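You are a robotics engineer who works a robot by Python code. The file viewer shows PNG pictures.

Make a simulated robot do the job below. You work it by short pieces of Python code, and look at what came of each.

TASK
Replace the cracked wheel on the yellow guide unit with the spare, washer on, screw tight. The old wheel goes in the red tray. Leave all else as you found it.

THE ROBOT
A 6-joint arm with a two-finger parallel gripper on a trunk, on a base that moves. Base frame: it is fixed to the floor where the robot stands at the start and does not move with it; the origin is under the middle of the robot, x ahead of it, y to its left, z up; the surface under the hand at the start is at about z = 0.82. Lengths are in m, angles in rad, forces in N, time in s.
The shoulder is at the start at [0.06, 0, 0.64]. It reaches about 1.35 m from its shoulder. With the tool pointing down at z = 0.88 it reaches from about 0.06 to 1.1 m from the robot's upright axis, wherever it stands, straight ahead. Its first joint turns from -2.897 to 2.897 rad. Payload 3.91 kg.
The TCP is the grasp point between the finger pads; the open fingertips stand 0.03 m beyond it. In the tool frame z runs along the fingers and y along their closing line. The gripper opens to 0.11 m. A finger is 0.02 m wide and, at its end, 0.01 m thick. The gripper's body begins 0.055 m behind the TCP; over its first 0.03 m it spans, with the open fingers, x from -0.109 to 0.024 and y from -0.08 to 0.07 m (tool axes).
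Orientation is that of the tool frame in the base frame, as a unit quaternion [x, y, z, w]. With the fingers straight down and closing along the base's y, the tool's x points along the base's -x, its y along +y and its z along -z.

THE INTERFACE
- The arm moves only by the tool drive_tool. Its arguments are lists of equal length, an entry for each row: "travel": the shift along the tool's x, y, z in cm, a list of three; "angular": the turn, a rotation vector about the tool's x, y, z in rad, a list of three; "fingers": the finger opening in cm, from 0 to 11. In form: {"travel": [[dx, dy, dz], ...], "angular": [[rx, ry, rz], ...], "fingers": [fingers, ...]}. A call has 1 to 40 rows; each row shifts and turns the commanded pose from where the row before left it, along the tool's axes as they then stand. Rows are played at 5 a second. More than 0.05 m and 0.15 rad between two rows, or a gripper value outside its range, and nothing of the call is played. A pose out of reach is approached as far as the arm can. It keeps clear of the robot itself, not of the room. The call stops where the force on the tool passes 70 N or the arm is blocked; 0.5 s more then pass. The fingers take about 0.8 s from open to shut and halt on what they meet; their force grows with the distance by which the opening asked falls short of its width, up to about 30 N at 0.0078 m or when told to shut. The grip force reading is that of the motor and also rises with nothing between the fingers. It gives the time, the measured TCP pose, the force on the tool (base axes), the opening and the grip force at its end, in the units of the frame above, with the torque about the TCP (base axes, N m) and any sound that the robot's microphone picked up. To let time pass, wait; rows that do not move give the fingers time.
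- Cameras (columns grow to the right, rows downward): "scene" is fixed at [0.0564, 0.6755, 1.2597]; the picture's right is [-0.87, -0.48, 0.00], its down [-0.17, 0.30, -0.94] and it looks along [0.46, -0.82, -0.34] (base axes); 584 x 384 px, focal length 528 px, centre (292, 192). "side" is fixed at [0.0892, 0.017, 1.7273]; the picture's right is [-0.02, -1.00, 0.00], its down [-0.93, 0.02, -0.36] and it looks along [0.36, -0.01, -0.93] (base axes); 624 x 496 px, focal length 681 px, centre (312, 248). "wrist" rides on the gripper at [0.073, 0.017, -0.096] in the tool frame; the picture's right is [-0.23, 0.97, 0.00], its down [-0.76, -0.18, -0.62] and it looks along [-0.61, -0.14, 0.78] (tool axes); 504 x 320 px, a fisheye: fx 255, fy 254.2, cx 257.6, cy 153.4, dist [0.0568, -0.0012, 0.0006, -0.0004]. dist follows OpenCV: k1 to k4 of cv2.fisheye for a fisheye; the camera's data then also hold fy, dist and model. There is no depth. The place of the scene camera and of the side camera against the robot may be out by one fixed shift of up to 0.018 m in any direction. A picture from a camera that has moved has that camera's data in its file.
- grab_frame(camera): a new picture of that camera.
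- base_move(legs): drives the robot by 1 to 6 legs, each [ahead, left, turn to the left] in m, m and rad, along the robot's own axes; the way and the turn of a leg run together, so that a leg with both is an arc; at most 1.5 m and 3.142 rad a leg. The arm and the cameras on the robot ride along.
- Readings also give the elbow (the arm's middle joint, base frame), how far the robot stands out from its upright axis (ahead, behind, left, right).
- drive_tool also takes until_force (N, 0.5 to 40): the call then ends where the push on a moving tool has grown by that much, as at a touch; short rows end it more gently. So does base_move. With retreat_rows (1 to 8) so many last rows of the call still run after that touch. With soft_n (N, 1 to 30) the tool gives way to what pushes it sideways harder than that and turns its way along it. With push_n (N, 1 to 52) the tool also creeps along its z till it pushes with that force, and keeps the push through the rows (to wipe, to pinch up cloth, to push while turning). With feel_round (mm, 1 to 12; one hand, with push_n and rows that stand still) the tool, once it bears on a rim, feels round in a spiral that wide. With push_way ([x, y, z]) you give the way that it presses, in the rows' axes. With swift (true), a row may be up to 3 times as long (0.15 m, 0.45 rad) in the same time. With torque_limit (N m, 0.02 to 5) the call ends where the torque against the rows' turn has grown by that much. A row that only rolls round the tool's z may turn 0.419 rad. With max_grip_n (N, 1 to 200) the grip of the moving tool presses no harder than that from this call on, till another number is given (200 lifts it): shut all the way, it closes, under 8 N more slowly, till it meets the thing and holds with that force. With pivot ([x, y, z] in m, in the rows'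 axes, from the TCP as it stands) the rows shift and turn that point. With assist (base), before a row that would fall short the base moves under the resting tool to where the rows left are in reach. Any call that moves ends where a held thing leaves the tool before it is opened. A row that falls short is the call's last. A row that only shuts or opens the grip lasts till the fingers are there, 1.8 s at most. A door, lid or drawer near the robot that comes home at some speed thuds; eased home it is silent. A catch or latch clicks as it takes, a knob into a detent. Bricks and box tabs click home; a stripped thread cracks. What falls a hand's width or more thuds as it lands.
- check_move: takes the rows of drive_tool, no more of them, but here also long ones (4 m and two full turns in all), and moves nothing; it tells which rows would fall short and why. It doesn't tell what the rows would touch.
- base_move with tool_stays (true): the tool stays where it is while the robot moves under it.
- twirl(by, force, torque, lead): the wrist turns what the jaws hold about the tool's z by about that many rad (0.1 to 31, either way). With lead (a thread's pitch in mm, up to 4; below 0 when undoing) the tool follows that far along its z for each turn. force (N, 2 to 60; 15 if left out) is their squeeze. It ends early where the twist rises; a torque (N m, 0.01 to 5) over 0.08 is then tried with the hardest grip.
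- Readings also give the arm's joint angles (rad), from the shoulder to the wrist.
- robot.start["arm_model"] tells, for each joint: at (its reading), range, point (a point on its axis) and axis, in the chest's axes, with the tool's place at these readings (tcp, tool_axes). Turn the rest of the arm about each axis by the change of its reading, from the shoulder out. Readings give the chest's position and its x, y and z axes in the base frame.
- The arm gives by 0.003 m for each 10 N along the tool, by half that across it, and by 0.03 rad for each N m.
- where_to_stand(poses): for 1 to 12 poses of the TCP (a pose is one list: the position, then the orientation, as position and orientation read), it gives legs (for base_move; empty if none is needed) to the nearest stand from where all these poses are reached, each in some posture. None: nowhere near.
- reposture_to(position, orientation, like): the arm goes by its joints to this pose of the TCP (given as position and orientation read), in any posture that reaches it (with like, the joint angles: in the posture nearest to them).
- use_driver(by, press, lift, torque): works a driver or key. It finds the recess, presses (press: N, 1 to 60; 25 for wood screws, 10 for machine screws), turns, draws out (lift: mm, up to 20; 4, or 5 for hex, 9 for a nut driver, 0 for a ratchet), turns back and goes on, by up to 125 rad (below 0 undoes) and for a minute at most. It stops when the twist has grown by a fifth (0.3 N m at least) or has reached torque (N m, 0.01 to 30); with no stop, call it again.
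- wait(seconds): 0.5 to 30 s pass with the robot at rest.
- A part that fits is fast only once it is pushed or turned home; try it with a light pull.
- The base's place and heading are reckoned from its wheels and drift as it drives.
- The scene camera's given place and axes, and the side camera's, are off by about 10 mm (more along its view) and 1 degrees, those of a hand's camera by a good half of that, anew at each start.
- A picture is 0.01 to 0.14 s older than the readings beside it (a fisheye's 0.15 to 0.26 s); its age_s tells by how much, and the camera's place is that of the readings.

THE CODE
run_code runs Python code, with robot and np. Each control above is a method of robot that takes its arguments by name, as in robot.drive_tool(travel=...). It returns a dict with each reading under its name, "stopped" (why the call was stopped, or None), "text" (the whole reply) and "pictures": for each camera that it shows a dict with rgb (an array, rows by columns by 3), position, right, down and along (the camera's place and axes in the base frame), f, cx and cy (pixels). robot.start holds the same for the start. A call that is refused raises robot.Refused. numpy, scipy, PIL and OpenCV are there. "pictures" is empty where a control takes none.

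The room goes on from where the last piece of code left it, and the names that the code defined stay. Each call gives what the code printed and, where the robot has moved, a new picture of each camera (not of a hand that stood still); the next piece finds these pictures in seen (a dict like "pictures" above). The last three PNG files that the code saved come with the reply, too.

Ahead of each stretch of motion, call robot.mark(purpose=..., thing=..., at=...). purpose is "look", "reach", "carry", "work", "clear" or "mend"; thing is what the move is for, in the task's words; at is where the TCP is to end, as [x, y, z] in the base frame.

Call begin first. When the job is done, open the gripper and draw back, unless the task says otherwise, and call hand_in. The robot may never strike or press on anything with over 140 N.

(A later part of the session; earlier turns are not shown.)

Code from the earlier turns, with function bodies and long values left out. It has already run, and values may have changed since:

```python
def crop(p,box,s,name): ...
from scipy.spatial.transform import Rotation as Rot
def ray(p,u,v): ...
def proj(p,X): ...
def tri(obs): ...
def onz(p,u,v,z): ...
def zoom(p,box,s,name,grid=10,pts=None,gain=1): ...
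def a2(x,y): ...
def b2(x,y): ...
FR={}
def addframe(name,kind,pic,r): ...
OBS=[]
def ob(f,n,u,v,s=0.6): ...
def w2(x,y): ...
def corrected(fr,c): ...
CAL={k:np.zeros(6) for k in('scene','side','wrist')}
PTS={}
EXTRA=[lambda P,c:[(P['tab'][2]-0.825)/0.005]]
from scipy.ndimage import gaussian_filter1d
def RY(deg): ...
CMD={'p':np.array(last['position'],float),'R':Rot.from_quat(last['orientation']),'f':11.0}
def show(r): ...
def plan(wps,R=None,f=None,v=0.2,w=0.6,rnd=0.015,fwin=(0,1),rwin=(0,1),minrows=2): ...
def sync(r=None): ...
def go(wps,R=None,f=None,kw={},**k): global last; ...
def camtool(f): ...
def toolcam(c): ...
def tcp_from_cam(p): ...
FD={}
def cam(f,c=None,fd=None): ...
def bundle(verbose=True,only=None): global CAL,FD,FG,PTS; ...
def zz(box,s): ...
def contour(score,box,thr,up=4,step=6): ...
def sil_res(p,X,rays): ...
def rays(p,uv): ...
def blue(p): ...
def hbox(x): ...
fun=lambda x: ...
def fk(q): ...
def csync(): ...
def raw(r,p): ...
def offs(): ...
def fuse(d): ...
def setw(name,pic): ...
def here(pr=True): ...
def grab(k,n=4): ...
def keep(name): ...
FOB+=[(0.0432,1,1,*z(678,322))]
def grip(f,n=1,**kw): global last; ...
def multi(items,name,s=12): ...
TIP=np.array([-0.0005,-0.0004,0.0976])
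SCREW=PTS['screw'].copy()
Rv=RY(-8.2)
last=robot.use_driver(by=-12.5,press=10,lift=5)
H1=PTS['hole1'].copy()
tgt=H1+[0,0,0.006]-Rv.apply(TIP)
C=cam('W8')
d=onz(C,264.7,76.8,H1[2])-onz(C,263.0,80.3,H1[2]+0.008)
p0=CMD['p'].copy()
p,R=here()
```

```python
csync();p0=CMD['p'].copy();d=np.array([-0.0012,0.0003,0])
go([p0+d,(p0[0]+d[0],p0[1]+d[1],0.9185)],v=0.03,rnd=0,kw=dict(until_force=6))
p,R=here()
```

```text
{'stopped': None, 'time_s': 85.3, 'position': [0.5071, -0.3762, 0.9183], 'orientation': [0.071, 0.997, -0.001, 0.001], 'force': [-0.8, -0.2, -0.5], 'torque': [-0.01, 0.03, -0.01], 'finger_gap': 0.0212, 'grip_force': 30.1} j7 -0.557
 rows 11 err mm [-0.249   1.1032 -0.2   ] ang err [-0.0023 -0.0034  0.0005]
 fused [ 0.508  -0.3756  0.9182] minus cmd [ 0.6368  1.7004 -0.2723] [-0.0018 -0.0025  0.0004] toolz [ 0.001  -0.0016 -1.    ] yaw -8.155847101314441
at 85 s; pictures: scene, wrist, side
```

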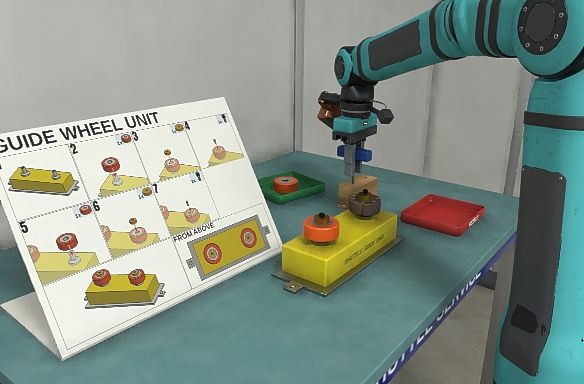

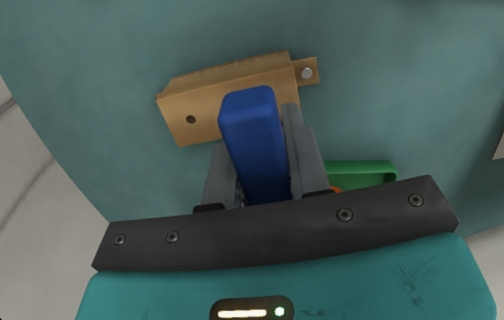

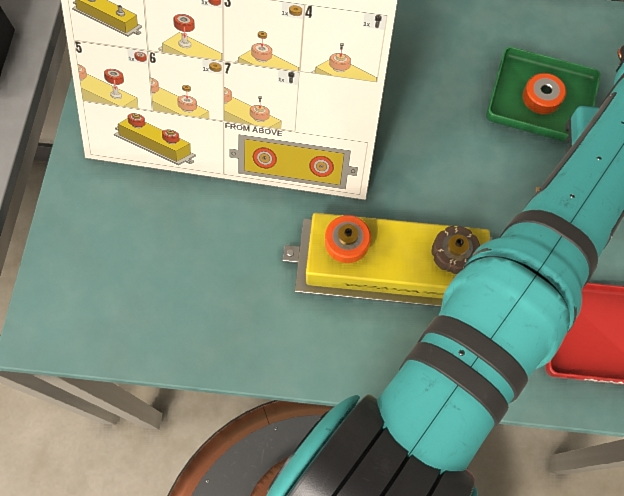

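```python
keep('10')
robot.mark(purpose='clear',thing='hex key',at=[0.508,-0.376,0.99])
grip(4.2)
csync();p0=CMD['p'].copy()
robot.mark(purpose='reach',thing='screw',at=[float(SCREW[0]),float(SCREW[1]),0.949])
go([(p0[0],p0[1],1.005),(SCREW[0],SCREW[1],1.0),(SCREW[0],SCREW[1],0.960)],R=Rv,f=2.0,v=0.18,fwin=(0.35,0.8),rnd=0.012)
p,R=here();keep('11')
multi([('W11',(235,85,305,155),1.5),('S11',(335,150,395,220),1.2)],'a.png',11)
print(proj(cam('W11'),[SCREW+[0,0,0.0015],p+R.apply([0,0,0.03])]),proj(cam('S11'),[SCREW+[0,0,0.0015],p+R.apply([0,0,0.03])]))
```

```text
{'stopped': None, 'time_s': 85.8, 'position': [0.5056, -0.3755, 0.9191], 'orientation': [0.071, 0.997, 0.003, 0.002], 'force': [-0.4, 0.4, -0.1], 'torque': [-0.03, -0.01, 0.0], 'finger_gap': 0.0426, 'grip_force': 0.0} j7 -0.564
{'stopped': None, 'time_s': 89.4, 'position': [0.4023, -0.1864, 0.9578], 'orientation': [0.071, 0.997, -0.002, 0.0], 'force': [-0.2, 0.4, 0.2], 'torque': [0.04, 0.0, -0.03], 'finger_gap': 0.0204, 'grip_force': 0.0} j7 -0.351
 rows 15 err mm [-0.119  -1.3985 -2.2   ] ang err [-0.004   0.0003  0.0009]
 fused [ 0.4036 -0.1858  0.9579] minus cmd [ 1.2129 -0.8451 -2.1098] [-0.0053  0.0007 -0.0001] toolz [-0.0007 -0.0053 -1.    ] yaw -8.205835694061022
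[[265.5796 116.4106]
 [264.8212 121.4848]] [[364.8959 189.6451]
 [364.595  187.5108]]
at 89 s; pictures: scene, wrist, side, a.png
```

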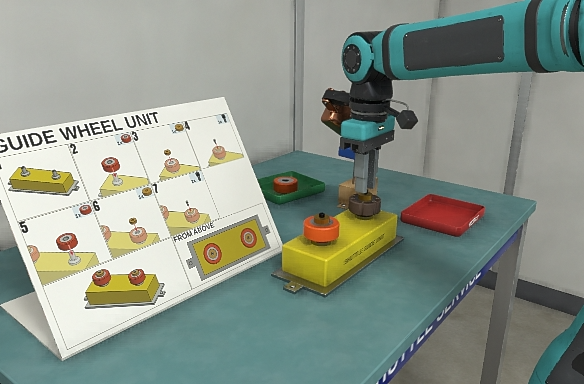

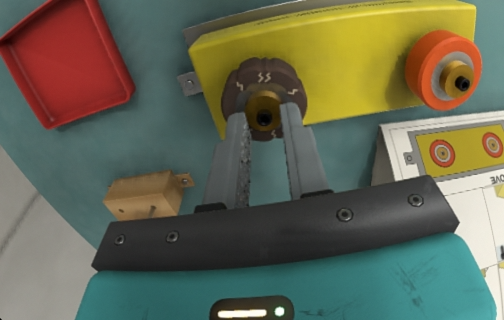

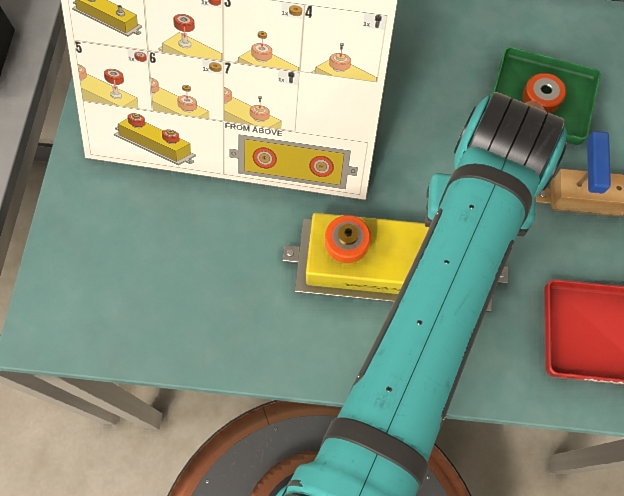

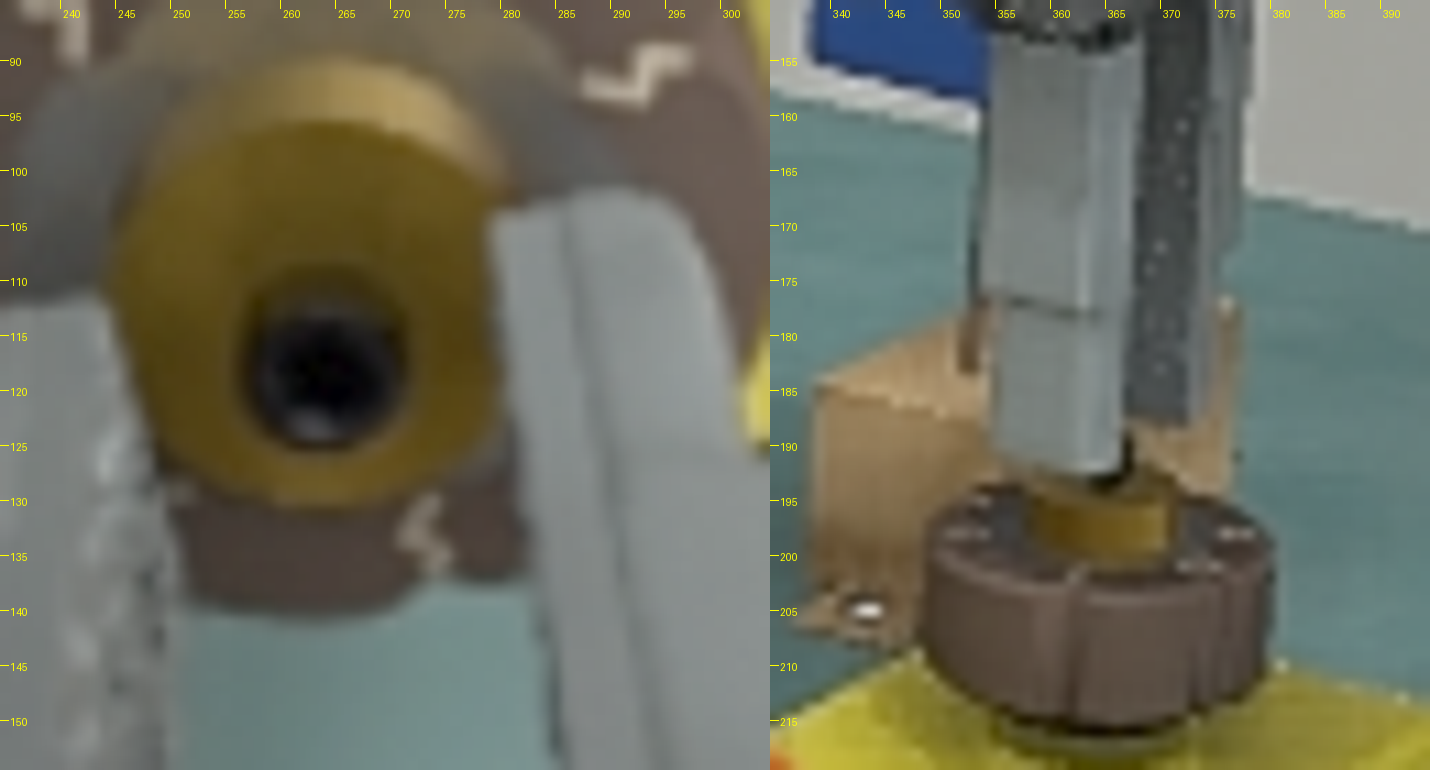

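```python
SOB=[('2',-1,-1,0.05,*zz((320,90),10)(390,388)),('2',1,-1,0.05,*zz((320,90),10)(465,396)),('2',1,1,0.05,*zz((320,90),10)(341,436)),
('3',-1,-1,0.0435,*zz((320,120),10)(352,510)),('3',1,-1,0.0435,*zz((320,120),10)(420,520)),
('5',1,-1,0.0212,*zz((330,100),9)(425,377)),('5',1,1,0.0212,*zz((330,100),9)(357,398)),
('11',1,-1,0.0204,*zz((335,150),11)(420,427)),('11',1,1,0.0204,*zz((335,150),11)(354,465))]
def sob(P,c):
    C=corrected(FR['S0'],c);r=[]
    for n,sx,sy,g,u,v in SOB:
        _,_,M,p=FR['W'+n];r+=list((proj(C,p+M@[sx*0.0097,sy*g/2,0.03])[0]-(u,v))/0.7)
    return r
print(np.round(np.reshape(sob(PTS,CAL),(-1,2))*.7,1).T)
EXTRA.append(sob)
z=zz((235,85),11)
ob('W11','screwL',*z(323,375),.4);ob('S8','screwL',364.9,189.5)
EXTRA.append(lambda P,c:(P['screwL']-P['screw']-[0,0,0.0015])/0.0002)
ob('W11','cr5',*z(425,535),.5);ob('W11','cr4',*z(636,78),.5)
FOB+=[(0.0204,1,1,*z(491,215)),(0.0204,1,-1,*z(104,296))]
ob('W6','screw',261.7,77.6,.5)
ob('W8','hole1',264.7,76.8,.4);ob('W9','hole1',263.2,79.4,.4)
def autoobs(f,names,r=9,name='a.png'):
    items=[]
    for n in names:
        uv=proj(cam(f),PTS[n])[0];b=np.round(uv).astype(int)
        items.append((f,(int(b[0]-r),int(b[1]-r),int(b[0]+r),int(b[1]+r)),1.3,[uv]));print(f,n,uv)
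    multi(items,name,12)
bundle(only=['hole1','hole2','screw','screwg','spare','tip5','cr1','tabc1','yc1','yc2'])
autoobs('W7',['cr1','cr2','cr3','pr','pl','screwL'],name='a.png')
autoobs('W11',['cr1','cr2','cr3','pr','pl','screwg','hole2'],name='b.png')
autoobs('W6',['cr1','cr4','pr','pl','screwg','hole1','hole2'],name='c.png')
```

```text
[[ 0.   0.1  0.7 -0.2  0.3 -1.2  0.3 -0.6 -0.3]
 [-1.9 -1.5 -1.3 -1.7 -1.3 -1.3 -1.3 -1.2 -1.6]]
scene [ 0.014  -0.0069 -0.0083 -0.0026  0.0037  0.0121] [0.0028 0.0022 0.0031 0.0024 0.0038 0.0023]
side [ 0.008  -0.0138 -0.005   0.0059  0.001  -0.0089] [0.0033 0.0029 0.0027 0.003  0.0042 0.002 ]
wrist [ 0.007  -0.0021 -0.0085  0.0046 -0.0011 -0.0008] [0.0006 0.0003 0.0009 0.0018 0.0029 0.0016]
fg [0.0096 0.0293 0.0009]
cr1 [ 0.3812 -0.1938  0.9161] [0.0009 0.0006 0.0025]
hole1 [ 0.5073 -0.3771  0.8636] [0.0006 0.0005 0.0009]
hole2 [ 0.4998 -0.4314  0.8636] [0.0006 0.0006 0.001 ]
screw [ 0.4025 -0.1856  0.925 ] [0.0006 0.0004 0.0009]
screwg [ 0.4222 -0.0478  0.9249] [0.0007 0.0007 0.0009]
spare [ 0.6751 -0.3628  0.848 ] [0.0013 0.0011 0.0017]
tabc1 [ 0.5026 -0.3293  0.8192] [0.0008 0.0006 0.0014]
tip5 [ 0.4013 -0.1857  0.9515] [0.0008 0.0007 0.0013]
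yc1 [ 0.3545 -0.2297  0.8721] [0.0017 0.002  0.003 ]
yc2 [ 0.4712 -0.0053  0.8731] [0.0019 0.0017 0.0026]
cost 126.641103543297 [('W5', 'cr5', array([-0.7,  1.1])), ('D0', 'cr5', array([ 0.8, -0.1])), ('W11', 'cr5', array([14.5, -6.2]))]
finger res [-0.2 -0.1  0.4  0.5  0.4 -0.1  0.3 -1.2 -0.2 -0.2  0.4  0.2 -0.2 -0.1
 -0.1 -1.3 -0.3  0.1  0.8  0.4 -0.3  0.  -0.8  0.6 -0.1  0.2 -0.1 -0.1]
W7 cr1 [287.7635  68.2475]
W7 cr2 [286.6496  83.1448]
W7 cr3 [284.436   87.6492]
W7 pr [151.3303 167.2533]
W7 pl [151.7043 201.947 ]
W7 screwL [262.4139  79.5993]
W11 cr1 [238.3678  86.747 ]
W11 cr2 [259.1243  77.7117]
W11 cr3 [267.0224  77.1787]
W11 pr [442.26   152.8832]
W11 pl [492.5055 144.5719]
W11 screwg [463.8419  84.707 ]
W11 hole2 [120.5522 210.2882]
W6 cr1 [243.9537  55.6523]
W6 cr4 [283.0294  59.5622]
W6 pr [415.0775 120.8842]
W6 pl [461.9159 115.3307]
W6 screwg [414.7252  52.656 ]
W6 hole1 [166.1069 171.5375]
W6 hole2 [136.6889 176.8782]
at 89 s; pictures: a.png, b.png, c.png
```

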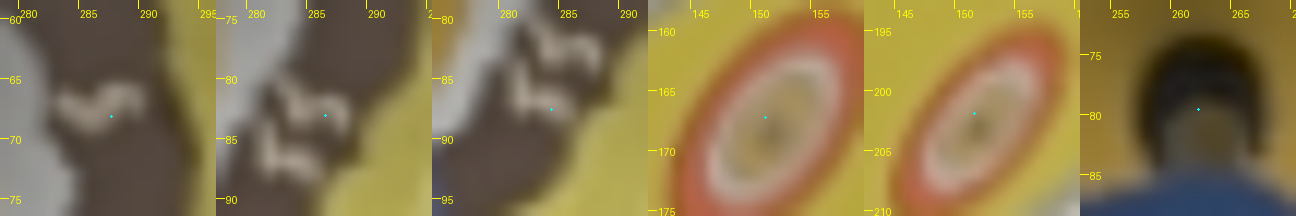

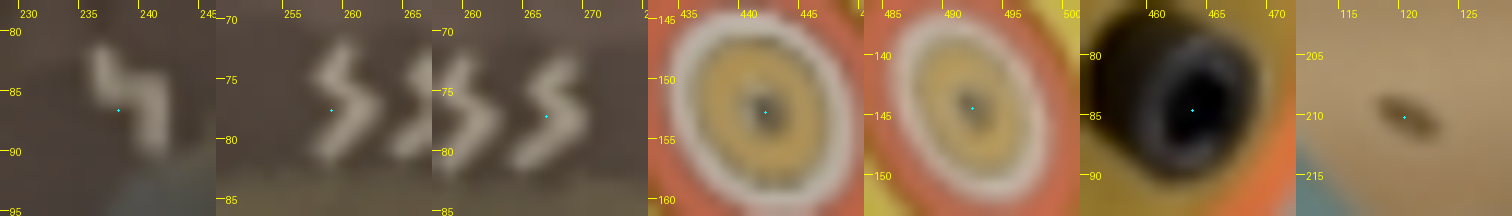

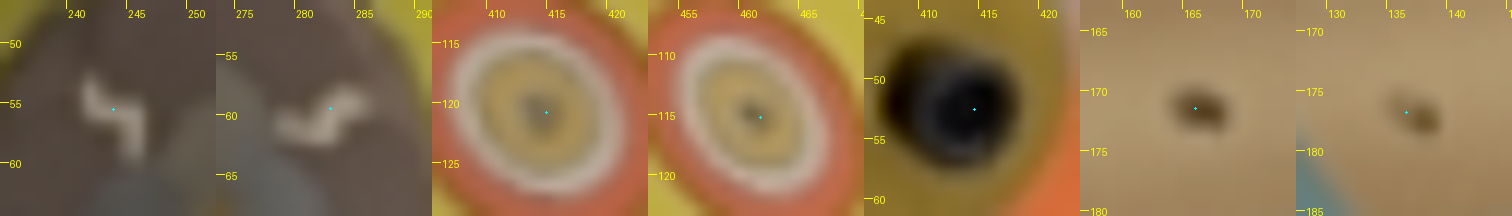

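```python
OBS[:]=[o for o in OBS if o[:2]!=('W11','cr5')]
for o in [('W7','cr1',286.7,67.3),('W7','cr2',285.6,82.6),('W7','cr3',283.2,86.6),('W7','pr',151.4,168.4),('W7','pl',151.9,203.2),
('W11','cr1',239.1,85.4),('W11','cr2',259.8,76.7),('W11','cr3',267.6,75.9),('W11','pr',442.0,152.8),('W11','pl',492.5,144.6),('W11','screwg',464.0,84.9),('W11','hole2',120.8,210.3),
('W6','cr1',244.0,55.5),('W6','cr4',282.6,60.1),('W6','pr',414.5,120.7),('W6','pl',461.3,115.1),('W6','screwg',414.3,52.8),('W6','hole1',166.5,171.8),('W6','hole2',137.4,177.1)]: ob(*o,.45)
bundle(only=['hole1','hole2','screw','screwg','spare','tip5','cr1','tabc1','yc1','yc2'])
for k in FD: print(k,FD[k])
def intool(f,X):
    # world point -> tool frame through the fitted camera of frame f
    C=cam(f);T=toolcam(CAL);Mc=np.stack([C['right'],C['down'],C['along']],1);Mt=np.stack([T['right'],T['down'],T['along']],1)
    return T['position']+Mt@Mc.T@(np.array(X)-C['position'])
print(intool('W11',PTS['screwL']),intool('W5',PTS['tip5']),intool('W9',PTS['hole1']),intool('W7',PTS['screwL']))
```

```text
scene [ 0.0139 -0.0073 -0.0073 -0.0015  0.0036  0.0121] [0.0027 0.002  0.0029 0.0022 0.0035 0.0022]
side [ 0.0055 -0.0121 -0.0064  0.005  -0.0019 -0.0098] [0.0029 0.0025 0.0024 0.0026 0.0037 0.0018]
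wrist [ 0.0072 -0.0024 -0.0091  0.0028 -0.0003 -0.0011] [0.0005 0.0003 0.0008 0.0013 0.0023 0.0014]
fg [0.0097 0.0294 0.0011]
cr1 [ 0.3816 -0.194   0.9126] [0.0003 0.0003 0.001 ]
hole1 [ 0.5072 -0.3768  0.8634] [0.0005 0.0004 0.0009]
hole2 [ 0.4997 -0.4312  0.8633] [0.0005 0.0006 0.0009]
screw [ 0.4022 -0.1854  0.9253] [0.0004 0.0004 0.0008]
screwg [ 0.422  -0.0473  0.9253] [0.0005 0.0006 0.0008]
spare [ 0.675  -0.3625  0.848 ] [0.0012 0.0011 0.0016]
tabc1 [ 0.5023 -0.3288  0.8193] [0.0006 0.0005 0.0013]
tip5 [ 0.4011 -0.1854  0.9517] [0.0007 0.0006 0.0013]
yc1 [ 0.354  -0.2288  0.8725] [0.0017 0.002  0.0029]
yc2 [ 0.4707 -0.0047  0.8737] [0.0018 0.0017 0.0026]
cost 46.82419861035767 []
finger res [-0.1 -0.1  0.5  0.6  0.2 -0.1  0.1 -1.2 -0.2 -0.1  0.4  0.3 -0.2 -0.1
 -0.1 -1.3 -0.3  0.2  0.8  0.5 -0.3  0.  -0.8  0.6  0.   0.2 -0.2 -0.1]
W0 [-0.     -0.      0.     -0.0002 -0.      0.0001]
W1 [-0.     -0.0001 -0.0007 -0.0002  0.0004 -0.0005]
W11 [-0.0002  0.0007 -0.0001  0.0006  0.0003  0.0007]
W2 [ 0.0003  0.0009 -0.      0.0012 -0.0005  0.0005]
W3 [ 0.0004 -0.0003  0.0003 -0.0005 -0.0005 -0.    ]
W5 [ 0.0001 -0.0008  0.0005 -0.001  -0.0005 -0.0005]
W6 [-0.0002  0.0003  0.0003  0.0007 -0.     -0.0003]
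W7 [ 0.     -0.0002 -0.0002 -0.0006  0.0001 -0.0002]
W8 [ 0.     -0.0004  0.     -0.0005 -0.     -0.0002]
W9 [-0.0001  0.0002 -0.0001  0.0002  0.0002  0.0001]
[ 0.0011 -0.0003  0.0309] [-0.0001  0.0002  0.0957] [0.0011 0.0004 0.0953] [-0.0003 -0.0004  0.0961]
at 89 s; pictures: none, as the robot has not moved
```

```python
SCREW=PTS['screw'].copy();H1=PTS['hole1'].copy();H2=PTS['hole2'].copy()
csync()
X=CMD['p']+CMD['R'].apply(intool('W11',PTS['screwL']))
go([X-Rv.apply([0,0,0.0246])],R=Rv,f=1.65,v=0.02)
p,R=here();keep('12')
T=toolcam(CAL)
multi([('W12',(235,95,305,165),1.5,proj(T,[[0,0,.0246]])),('S12',(335,150,395,220),1.2)],'a.png',11)
print(proj(T,[[0,0,.0246],[0,0,.0256],[0.001,0,.0246]]))
```

```text
{'stopped': None, 'time_s': 90.6, 'position': [0.4011, -0.1858, 0.9529], 'orientation': [0.072, 0.997, 0.002, -0.003], 'force': [-0.5, 0.3, 0.5], 'torque': [0.02, 0.0, 0.01], 'finger_gap': 0.0162, 'grip_force': 0.0} j7 -0.356
 rows 3 err mm [-1.341   0.3824  1.3463] ang err [ 0.0044  0.0057 -0.0011]
 fused [ 0.4025 -0.1855  0.9516] minus cmd [0.0752 0.6807 0.0585] [0.0033 0.007  0.0002] toolz [-0.007   0.0033 -1.    ] yaw -8.188160049989351
[[264.9484 125.3996]
 [264.9145 124.5161]
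 [264.5937 124.0202]]
at 91 s; pictures: scene, wrist, side, a.png
```

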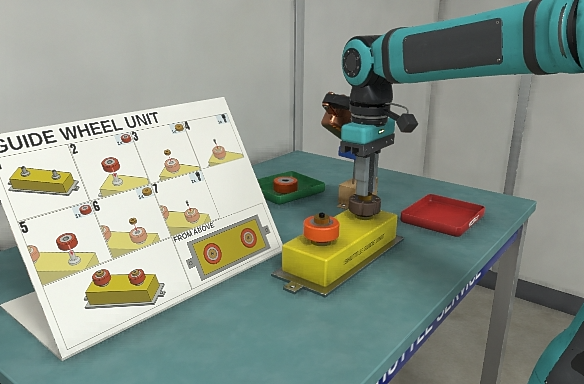

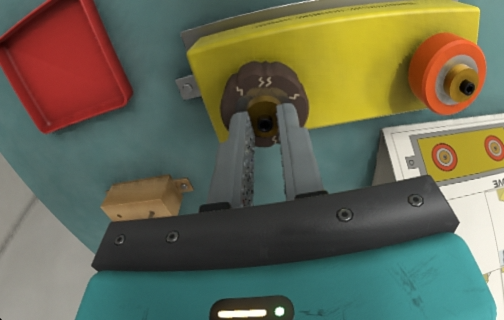

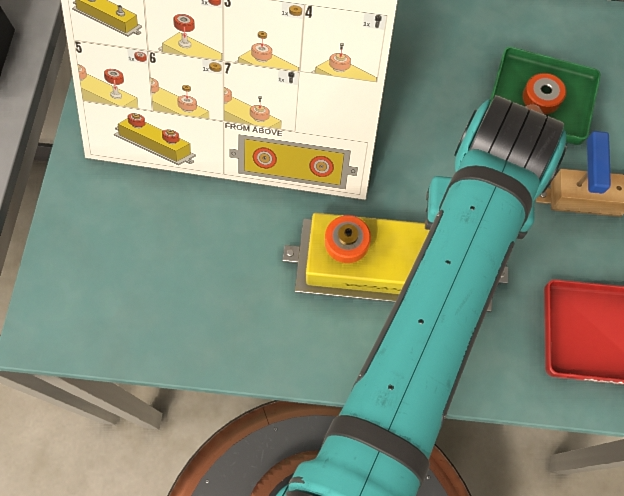

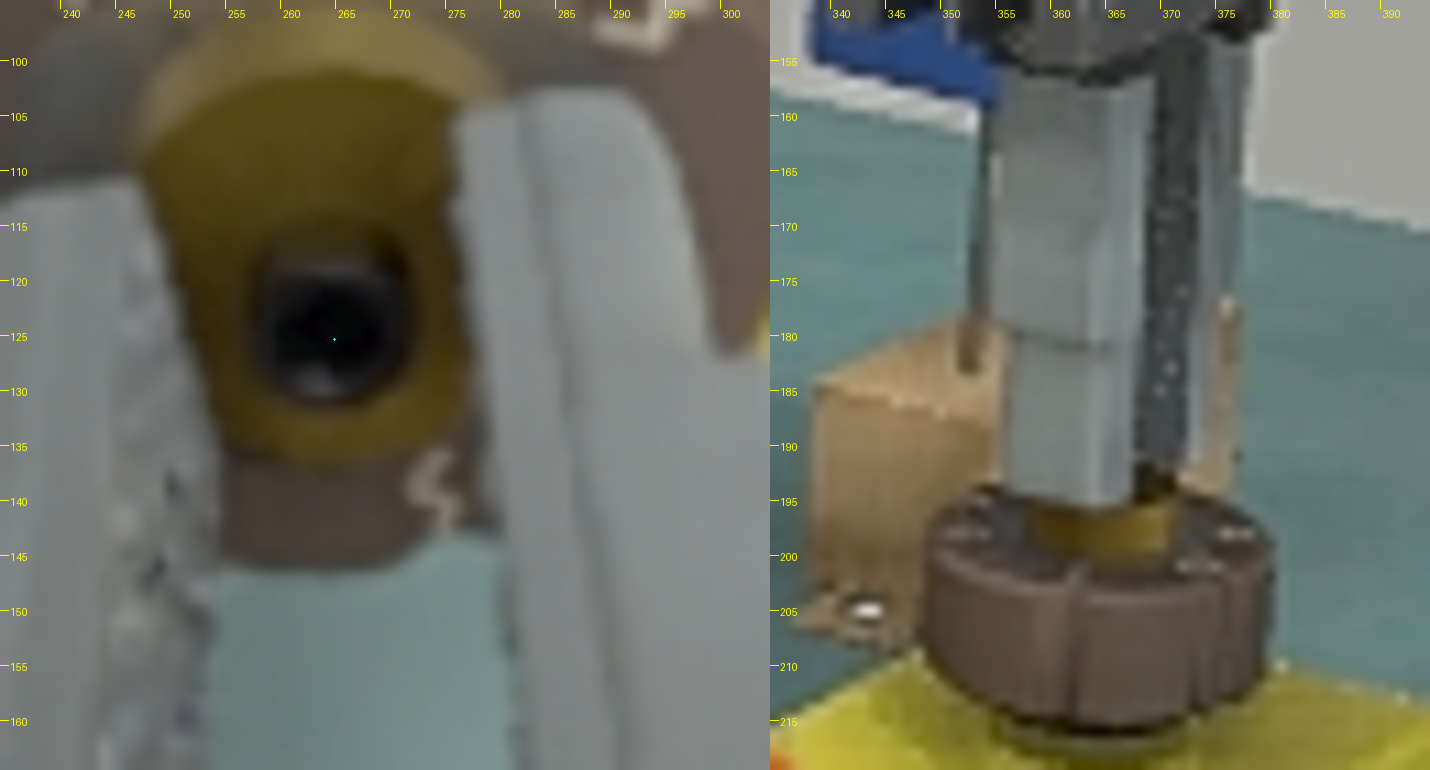

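```python
robot.mark(purpose='work',thing='screw',at=[float(SCREW[0]),float(SCREW[1]),0.957])
last=robot.twirl(by=-31,force=15,lead=-0.8)
print(last['text'])
p,R=here();keep('13')
multi([('W13',(235,95,305,165),1.5,proj(T,[[0,0,.0246]])),('S13',(335,150,395,220),1.2)],'a.png',11)
```

```text
time_s: 139.7
position: [0.4012, -0.1866, 0.9599]
orientation: [0.879, -0.476, 0.002, -0.003]
force: [-0.5, 0.2, 0.4]
torque: [-0.03, 0.01, -0.01]
finger_gap: 0.0084
grip_force: 20.7
joint angles: [0.503, -0.353, 0.0, 2.091, 0.005, 1.396, -2.653]
elbow: [-0.0803, 0.0796, 1.2077]
robot x, y, heading: [0.0026, -0.0005, -0.002]
stands out: [0.461, 0.305, 0.305, 0.305]
chest position: [0.0606, -0.0002, 0.6405]
chest axes: [[1.0, 0.0, -0.0013], [0.0, 1.0, 0.0002], [0.0013, -0.0002, 1.0]]
fingers rolled: -21.118
strokes: 8
stopped: it has come off its thread and is still held
 fused [ 0.4019 -0.1857  0.9595] minus cmd [-0.5213  0.4943  7.9652] [-0.0064 -0.0056  2.2923] toolz [ 0.0065  0.002  -1.    ] yaw 123.14003129216626
at 140 s; pictures: scene, wrist, side, a.png
```

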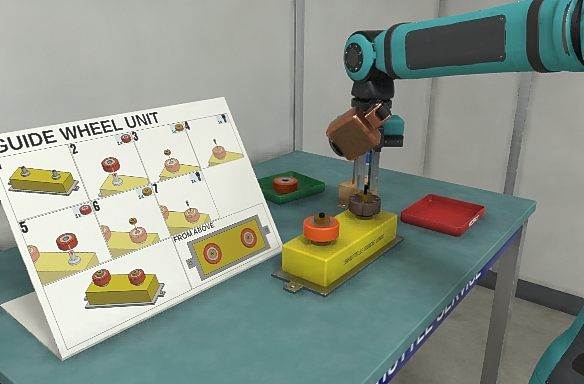

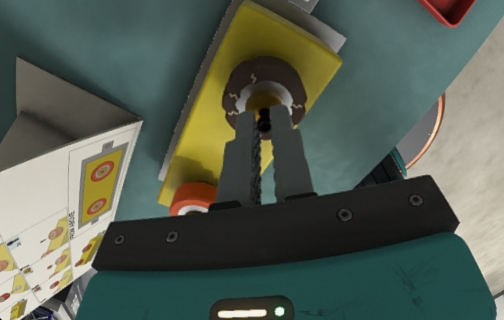

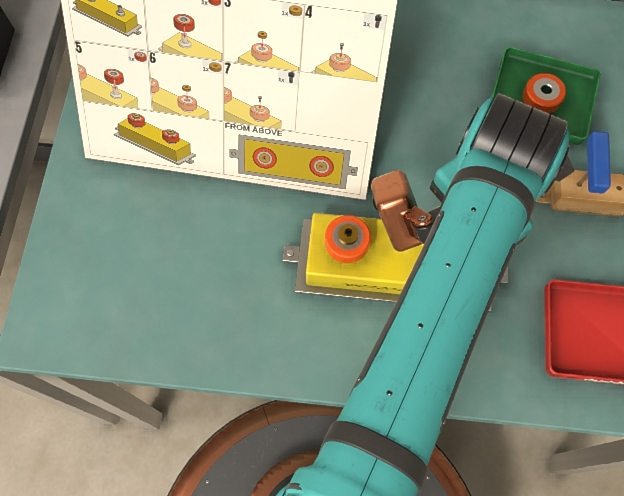

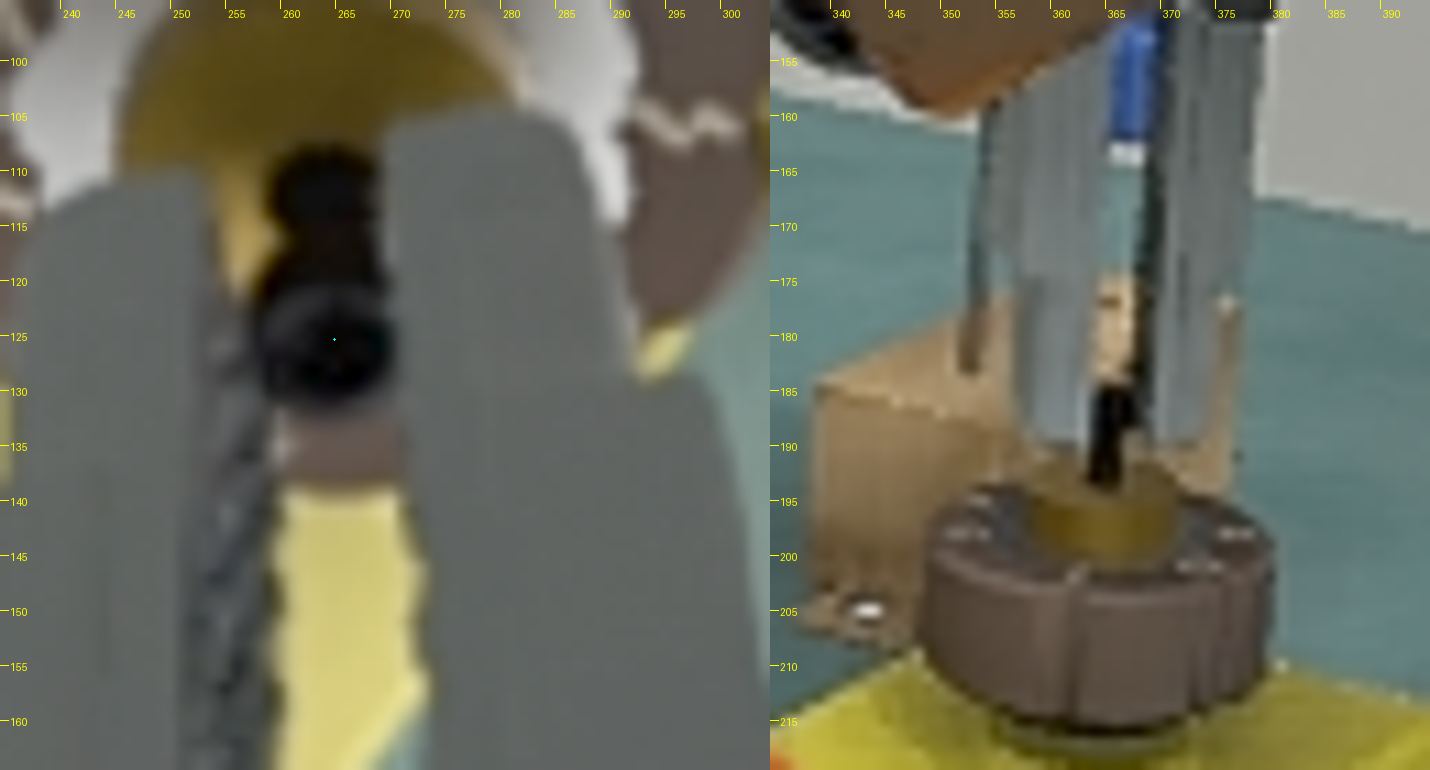

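```python
def trap(t,a=0.18):
    t=np.clip(t,0,1);v=1/(1-a)
    return np.where(t<a,v*t*t/(2*a),np.where(t>1-a,1-v*(1-t)**2/(2*a),v*(t-a/2)))
def plan(wps,R=None,f=None,v=0.2,w=0.7,rnd=0.012,fwin=(0,1),rwin=(0,1),minrows=2):
    p0,Ra,f0=CMD['p'],CMD['R'],CMD['f']
    R=Ra if R is None else R; f=f0 if f is None else f
    pts=np.vstack([p0]+[np.array(q,float) for q in wps])
    seg=np.linalg.norm(np.diff(pts,axis=0),axis=1);s=np.r_[0,np.cumsum(seg)];L=s[-1]
    ss=np.linspace(0,max(L,1e-9),600)
    path=np.stack([np.interp(ss,s,pts[:,i]) for i in range(3)],1)
    if len(wps)>1 and rnd>0:
        ext=np.vstack([2*path[0]-path[:0:-1],path,2*path[-1]-path[-2::-1]])
        path=gaussian_filter1d(ext,min(rnd/(L/599),140),axis=0)[599:1199]
    y0,y1=yaw(Ra),yaw(R);t0=(Ra*RY(y0).inv()).as_rotvec();t1=(R*RY(y1).inv()).as_rotvec()
    ang=np.hypot(np.radians(y1-y0),np.linalg.norm(t1-t0))
    n=int(max(minrows,np.ceil(1.5*L/v*5),np.ceil(1.22*ang/w*5/(rwin[1]-rwin[0]))))
    t=np.arange(1,n+1)/n;u=3*t**2-2*t**3
    T=[];A=[];F=[];pp=p0;Rp=Ra
    for ti,ui in zip(t,u):
        p=np.array([np.interp(ui*599,np.arange(600),path[:,i]) for i in range(3)])
        a=float(trap((ti-rwin[0])/(rwin[1]-rwin[0])))
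        Rn=Rot.from_rotvec(t0+(t1-t0)*a)*RY(y0+(y1-y0)*a)
        T.append((Rp.inv().apply(p-pp)*100).tolist());A.append((Rp.inv()*Rn).as_rotvec().tolist())
        F.append(float(f0+(f-f0)*np.clip((ui-fwin[0])/(fwin[1]-fwin[0]),0,1)))
        pp=p;Rp=Rn
    return dict(travel=T,angular=A,fingers=F),(pp,Rp,f)
def yaw(R):
    x=-R.apply([1,0,0]);return float(np.degrees(np.arctan2(x[1],x[0])))
csync();CMD['f']=0;p0=CMD['p'].copy()
Rs=RY(-90)
wp=[(p0[0],p0[1],1.015),(H2[0],H2[1],1.02),(H2[0],H2[1],H2[2]+0.054)]
rows,_=plan(wp,R=Rs,rwin=(0.06,0.86),w=0.72);print(len(rows['fingers']),np.linalg.norm(rows['angular'],axis=1).max())
print(robot.check_move(**rows)['text'])
robot.mark(purpose='carry',thing='screw',at=[float(H2[0]),float(H2[1]),0.895])
go(wp,R=Rs,rwin=(0.06,0.86),w=0.72)
p,R=here();keep('14')
print(proj(cam('W14'),H2))
multi([('W14',(240,85,290,140),1.5,proj(T,[[0,0,.0246],[0,0,.045],[0,0,.054]])),('S14',(340,140,390,195),1.2)],'a.png',14)
```

```text
40 0.14176858364616027
every row is in reach
{'stopped': None, 'time_s': 148.0, 'position': [0.4993, -0.433, 0.9182], 'orientation': [0.704, 0.71, 0.001, -0.001], 'force': [0.2, 0.5, -0.9], 'torque': [0.01, -0.02, 0.02], 'finger_gap': 0.0084, 'grip_force': 20.4} j7 0.782
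 rows 40 err mm [-0.4355 -1.8063  0.8811] ang err [0.0028 0.     0.0085]
 fused [ 0.4999 -0.4324  0.918 ] minus cmd [ 0.2016 -1.1725  0.7107] [0.0026 0.0005 0.0087] toolz [-0.0005  0.0026 -1.    ] yaw -89.4999280422565
[[263.5005 101.2456]]
at 148 s; pictures: scene, wrist, side, a.png
```

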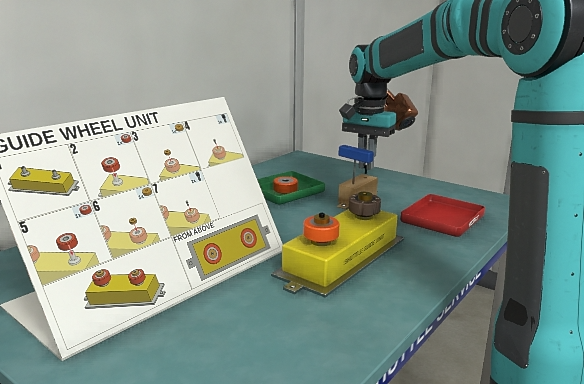

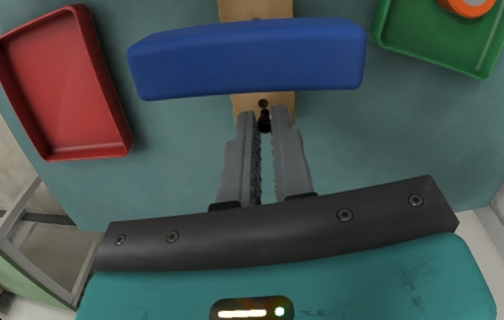

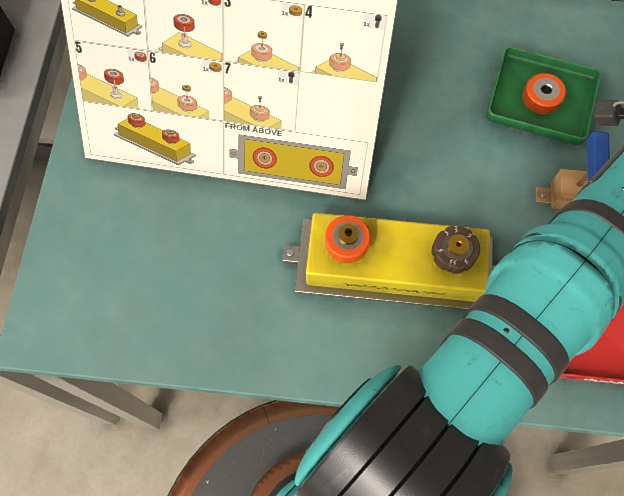

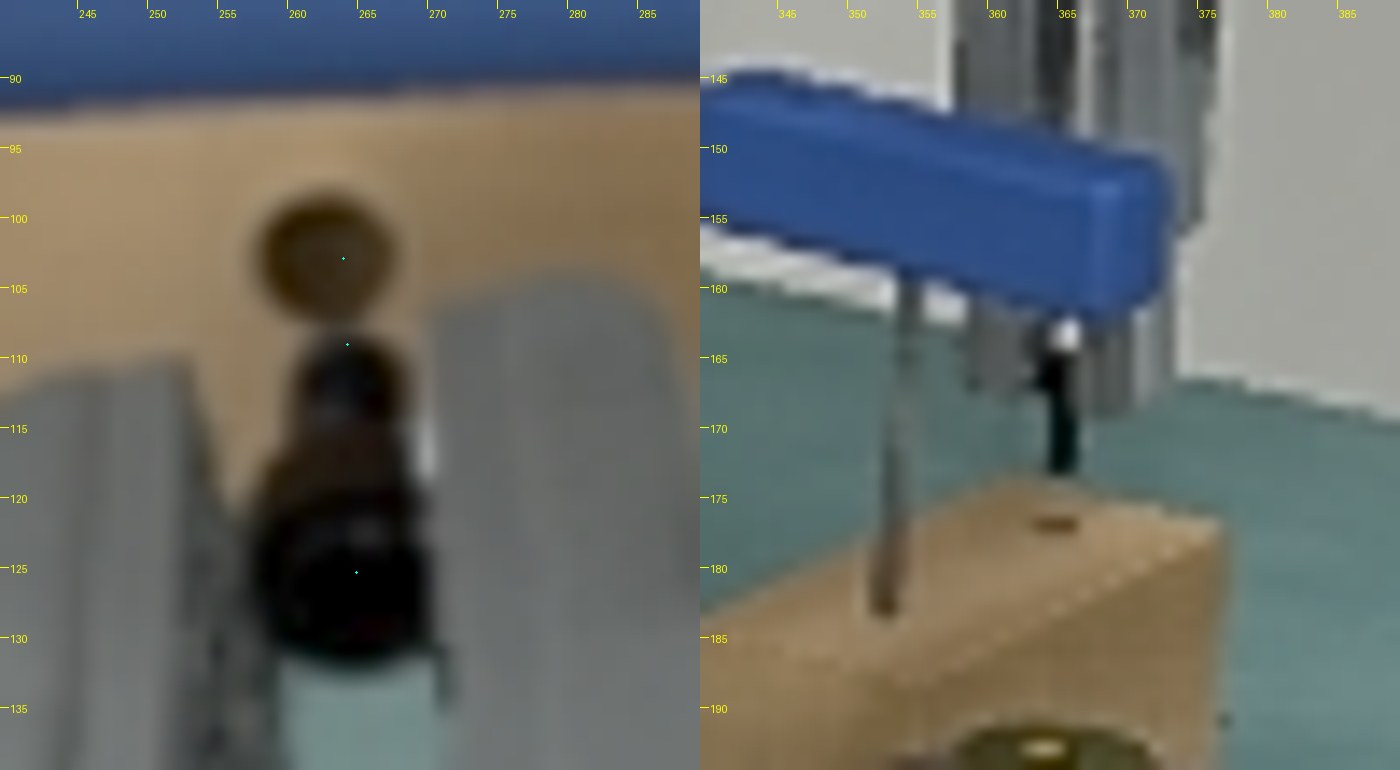

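```python
csync();p0=CMD['p'].copy();d=np.array([-0.0006,0.0007,0])
go([p0+d+[0,0,-0.002],(p0[0]+d[0],p0[1]+d[1],H2[2]+0.031)],v=0.025,rnd=0,kw=dict(until_force=4))
p,R=here();keep('15')
multi([('W15',(240,90,290,145),1.5,proj(T,[[0,0,.0246]])),('S15',(340,140,390,195),1.2)],'a.png',14)
```

```text
{'stopped': None, 'time_s': 149.9, 'position': [0.4981, -0.4318, 0.8963], 'orientation': [0.704, 0.71, 0.001, -0.001], 'force': [1.1, 1.0, 1.6], 'torque': [0.02, -0.03, 0.01], 'finger_gap': 0.0084, 'grip_force': 20.8} j7 0.784
 rows 8 err mm [-1.2371 -0.1338  1.9811] ang err [ 0.0003 -0.0005 -0.0002]
 fused [ 0.4998 -0.4307  0.8952] minus cmd [0.439  0.9905 0.9124] [-0.0004  0.     -0.0005] toolz [-0.0005  0.0021 -1.    ] yaw -89.5259346739849
at 150 s; pictures: scene, wrist, side, a.png
```

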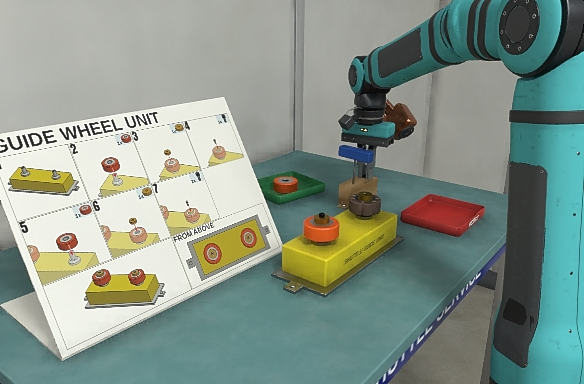

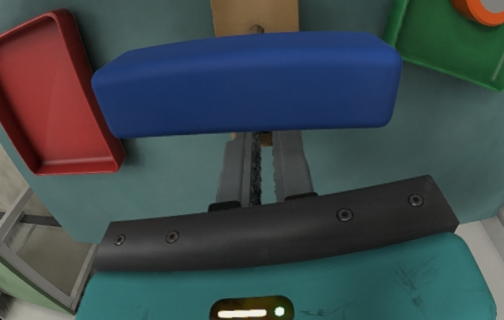

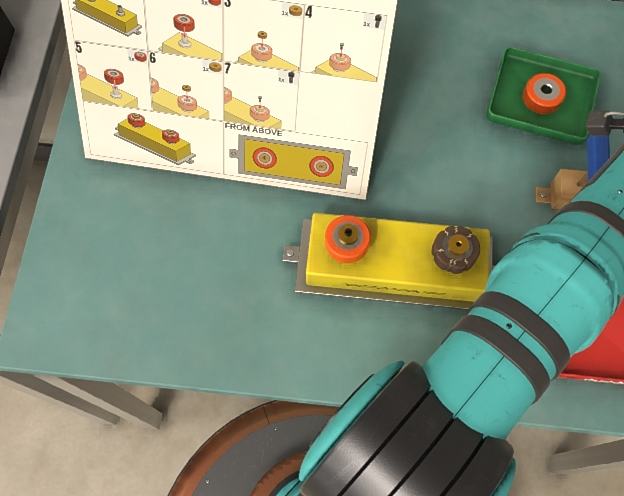

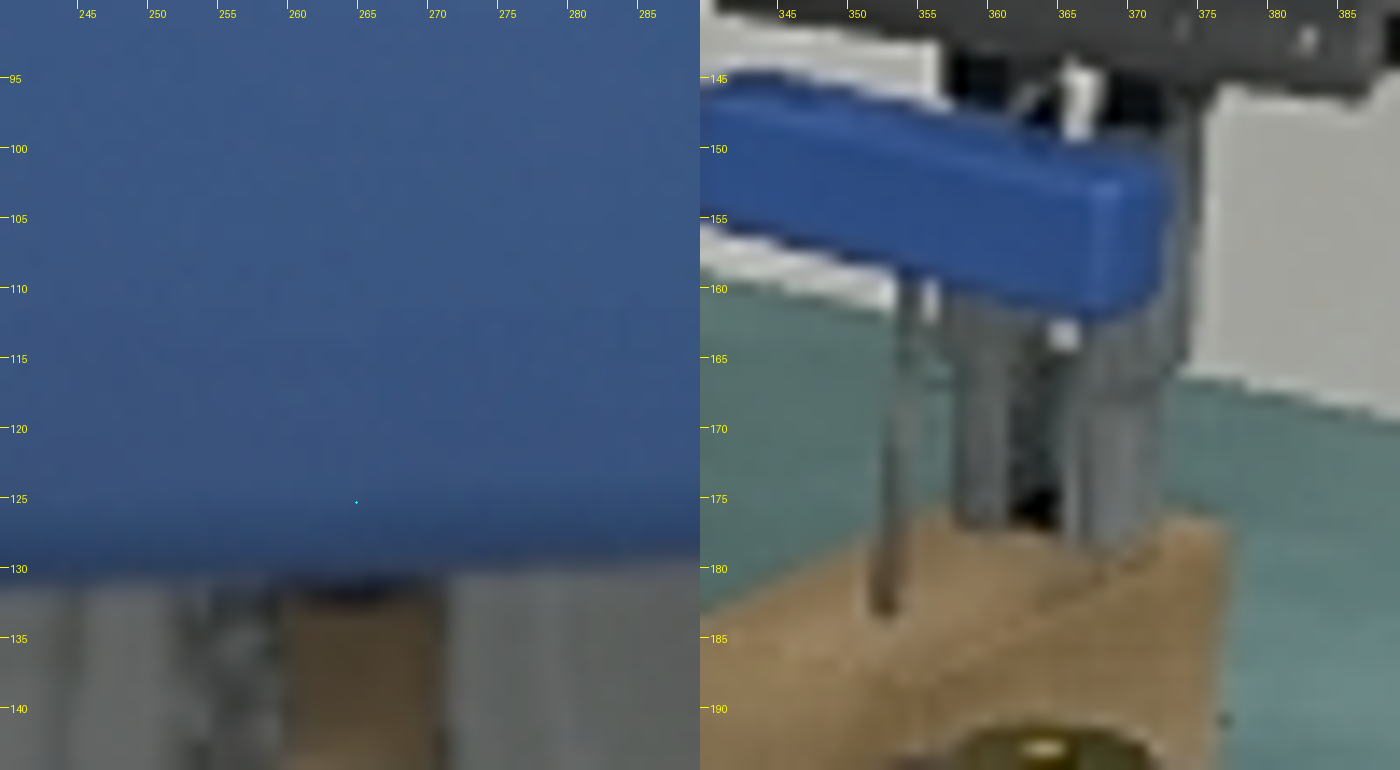

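```python
PARK=(p.copy(),R)
robot.mark(purpose='clear',thing='screw',at=[float(H2[0]),float(H2[1]),0.99])
grip(2.0)
csync();p0=CMD['p'].copy()
robot.mark(purpose='reach',thing='washer',at=[float(SCREW[0]),float(SCREW[1]),0.944])
go([(p0[0],p0[1],1.01),(SCREW[0],SCREW[1],1.0),(SCREW[0],SCREW[1],0.958)],R=Rs,f=3.8,v=0.18,fwin=(0.35,0.8))
p,R=here();keep('16')
print(proj(cam('W16'),SCREW-[0,0,.005]))
multi([('W16',(225,70,305,150),1.3,proj(cam('W16'),SCREW-[0,0,.005])),('S16',(335,150,395,230),1.2)],'a.png',10)
```

```text
{'stopped': None, 'time_s': 150.5, 'position': [0.4976, -0.4323, 0.8963], 'orientation': [0.706, 0.708, 0.0, -0.001], 'force': [0.0, 1.3, 2.6], 'torque': [-0.01, -0.03, 0.01], 'finger_gap': 0.0197, 'grip_force': 0.2} j7 0.787
{'stopped': None, 'time_s': 154.6, 'position': [0.4021, -0.1854, 0.9576], 'orientation': [0.706, 0.708, 0.002, -0.001], 'force': [0.7, 0.5, -0.3], 'torque': [0.01, -0.01, 0.0], 'finger_gap': 0.039, 'grip_force': 0.0} j7 1.068
 rows 18 err mm [-0.079  -0.0353 -0.4   ] ang err [ 0.0042 -0.0014  0.0028]
 fused [ 0.4034 -0.185   0.9569] minus cmd [ 1.1999  0.3287 -1.098 ] [ 0.004  -0.0015  0.0034] toolz [ 0.0015  0.004  -1.    ] yaw -89.80241821040336
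[[262.7928 116.3913]]
at 155 s; pictures: scene, wrist, side, a.png
```

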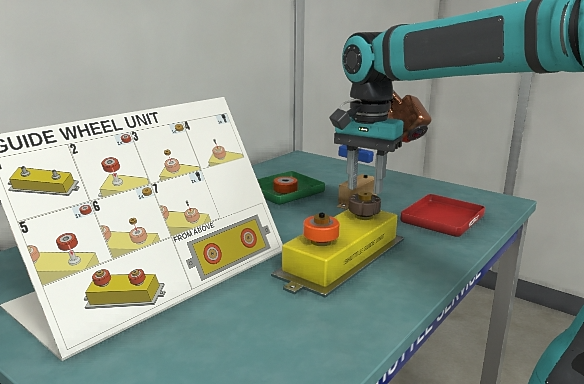

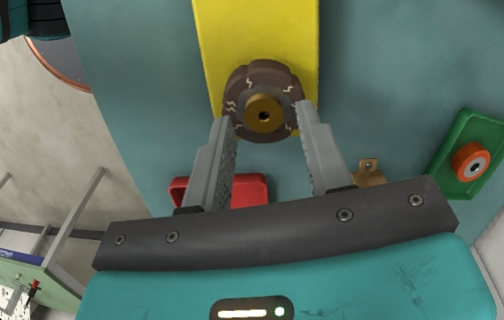

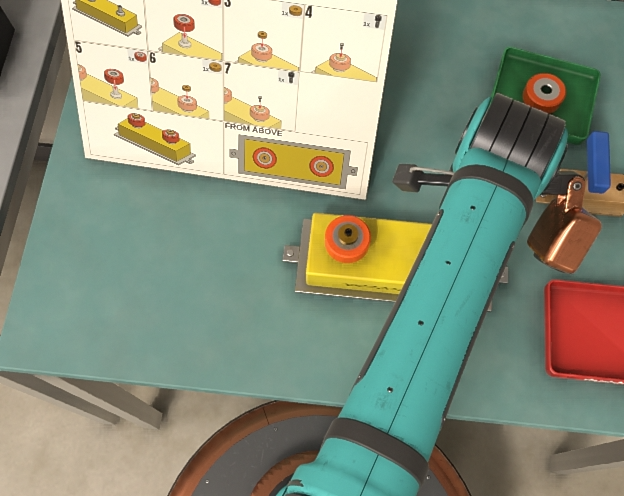

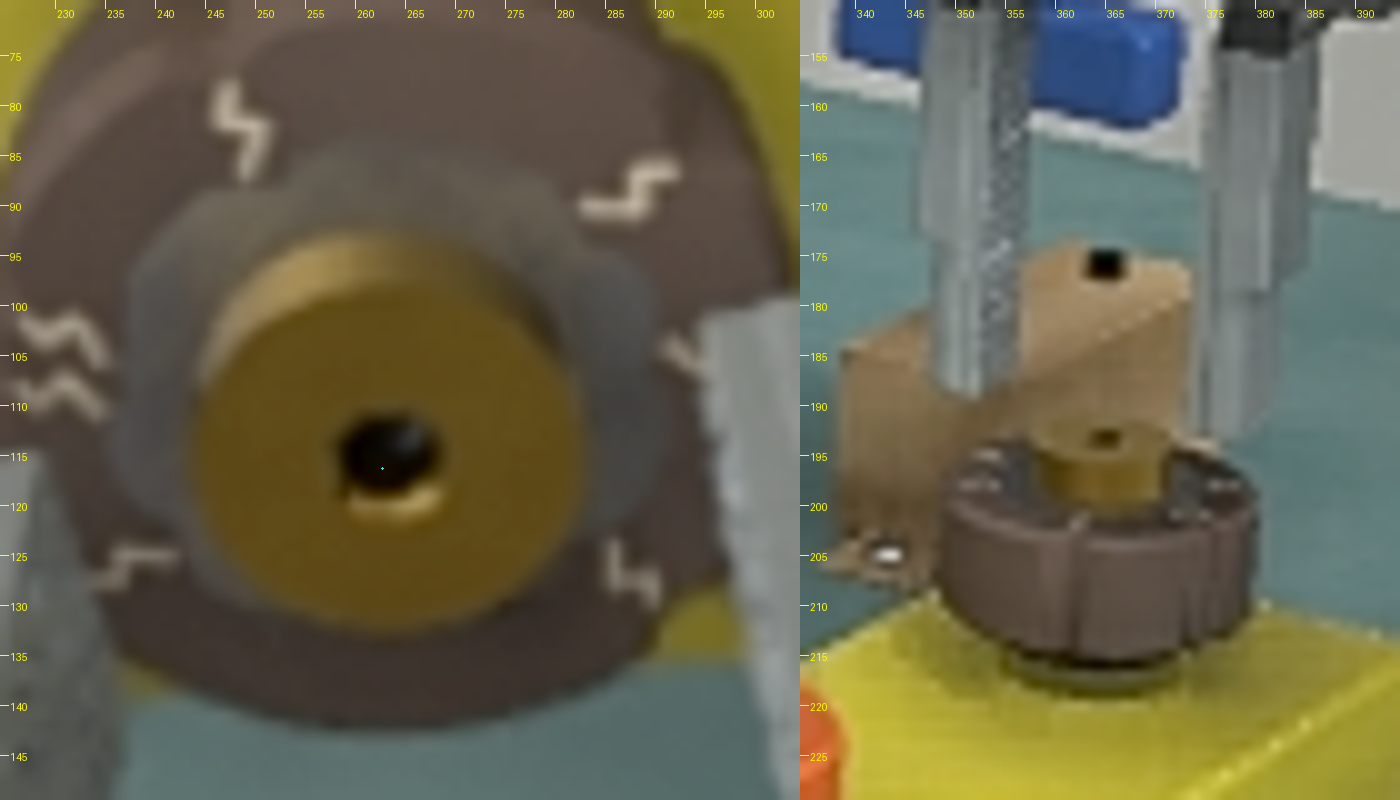

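```python
csync()
go([(SCREW[0],SCREW[1],0.9437)],R=Rs,v=0.03,kw=dict(until_force=4))
p,R=here()
grip(0,max_grip_n=15)
WPICK=here();keep('17')
multi([('W17',(225,80,305,160),1.3,proj(T,[0,0,WPICK[0][2]-0.9203])),('S17',(335,150,395,230),1.2)],'a.png',10)
```

```text
{'stopped': None, 'time_s': 155.8, 'position': [0.4008, -0.1846, 0.9438], 'orientation': [0.71, 0.704, 0.001, 0.003], 'force': [0.4, 0.3, -0.4], 'torque': [0.01, 0.0, 0.0], 'finger_gap': 0.039, 'grip_force': 0.1} j7 1.077
 rows 4 err mm [-1.379   0.7647  0.1   ] ang err [-0.0028 -0.0057 -0.0085]
 fused [ 0.4015 -0.1848  0.9437] minus cmd [-0.6346  0.6068 -0.0489] [-0.0031 -0.0043 -0.0055] toolz [ 0.0043 -0.0031 -1.    ] yaw -90.31372681220192
{'stopped': None, 'time_s': 156.8, 'position': [0.4018, -0.1857, 0.9438], 'orientation': [0.709, 0.705, -0.001, 0.003], 'force': [0.4, 0.2, 0.2], 'torque': [0.01, -0.05, 0.03], 'finger_gap': 0.025, 'grip_force': 14.1} j7 1.079
 fused [ 0.4022 -0.185   0.9431] minus cmd [-0.0207  0.3638 -0.5971] [-0.0037 -0.0012 -0.0048] toolz [ 0.0012 -0.0037 -1.    ] yaw -90.27451755977843
at 157 s; pictures: scene, wrist, side, a.png
```

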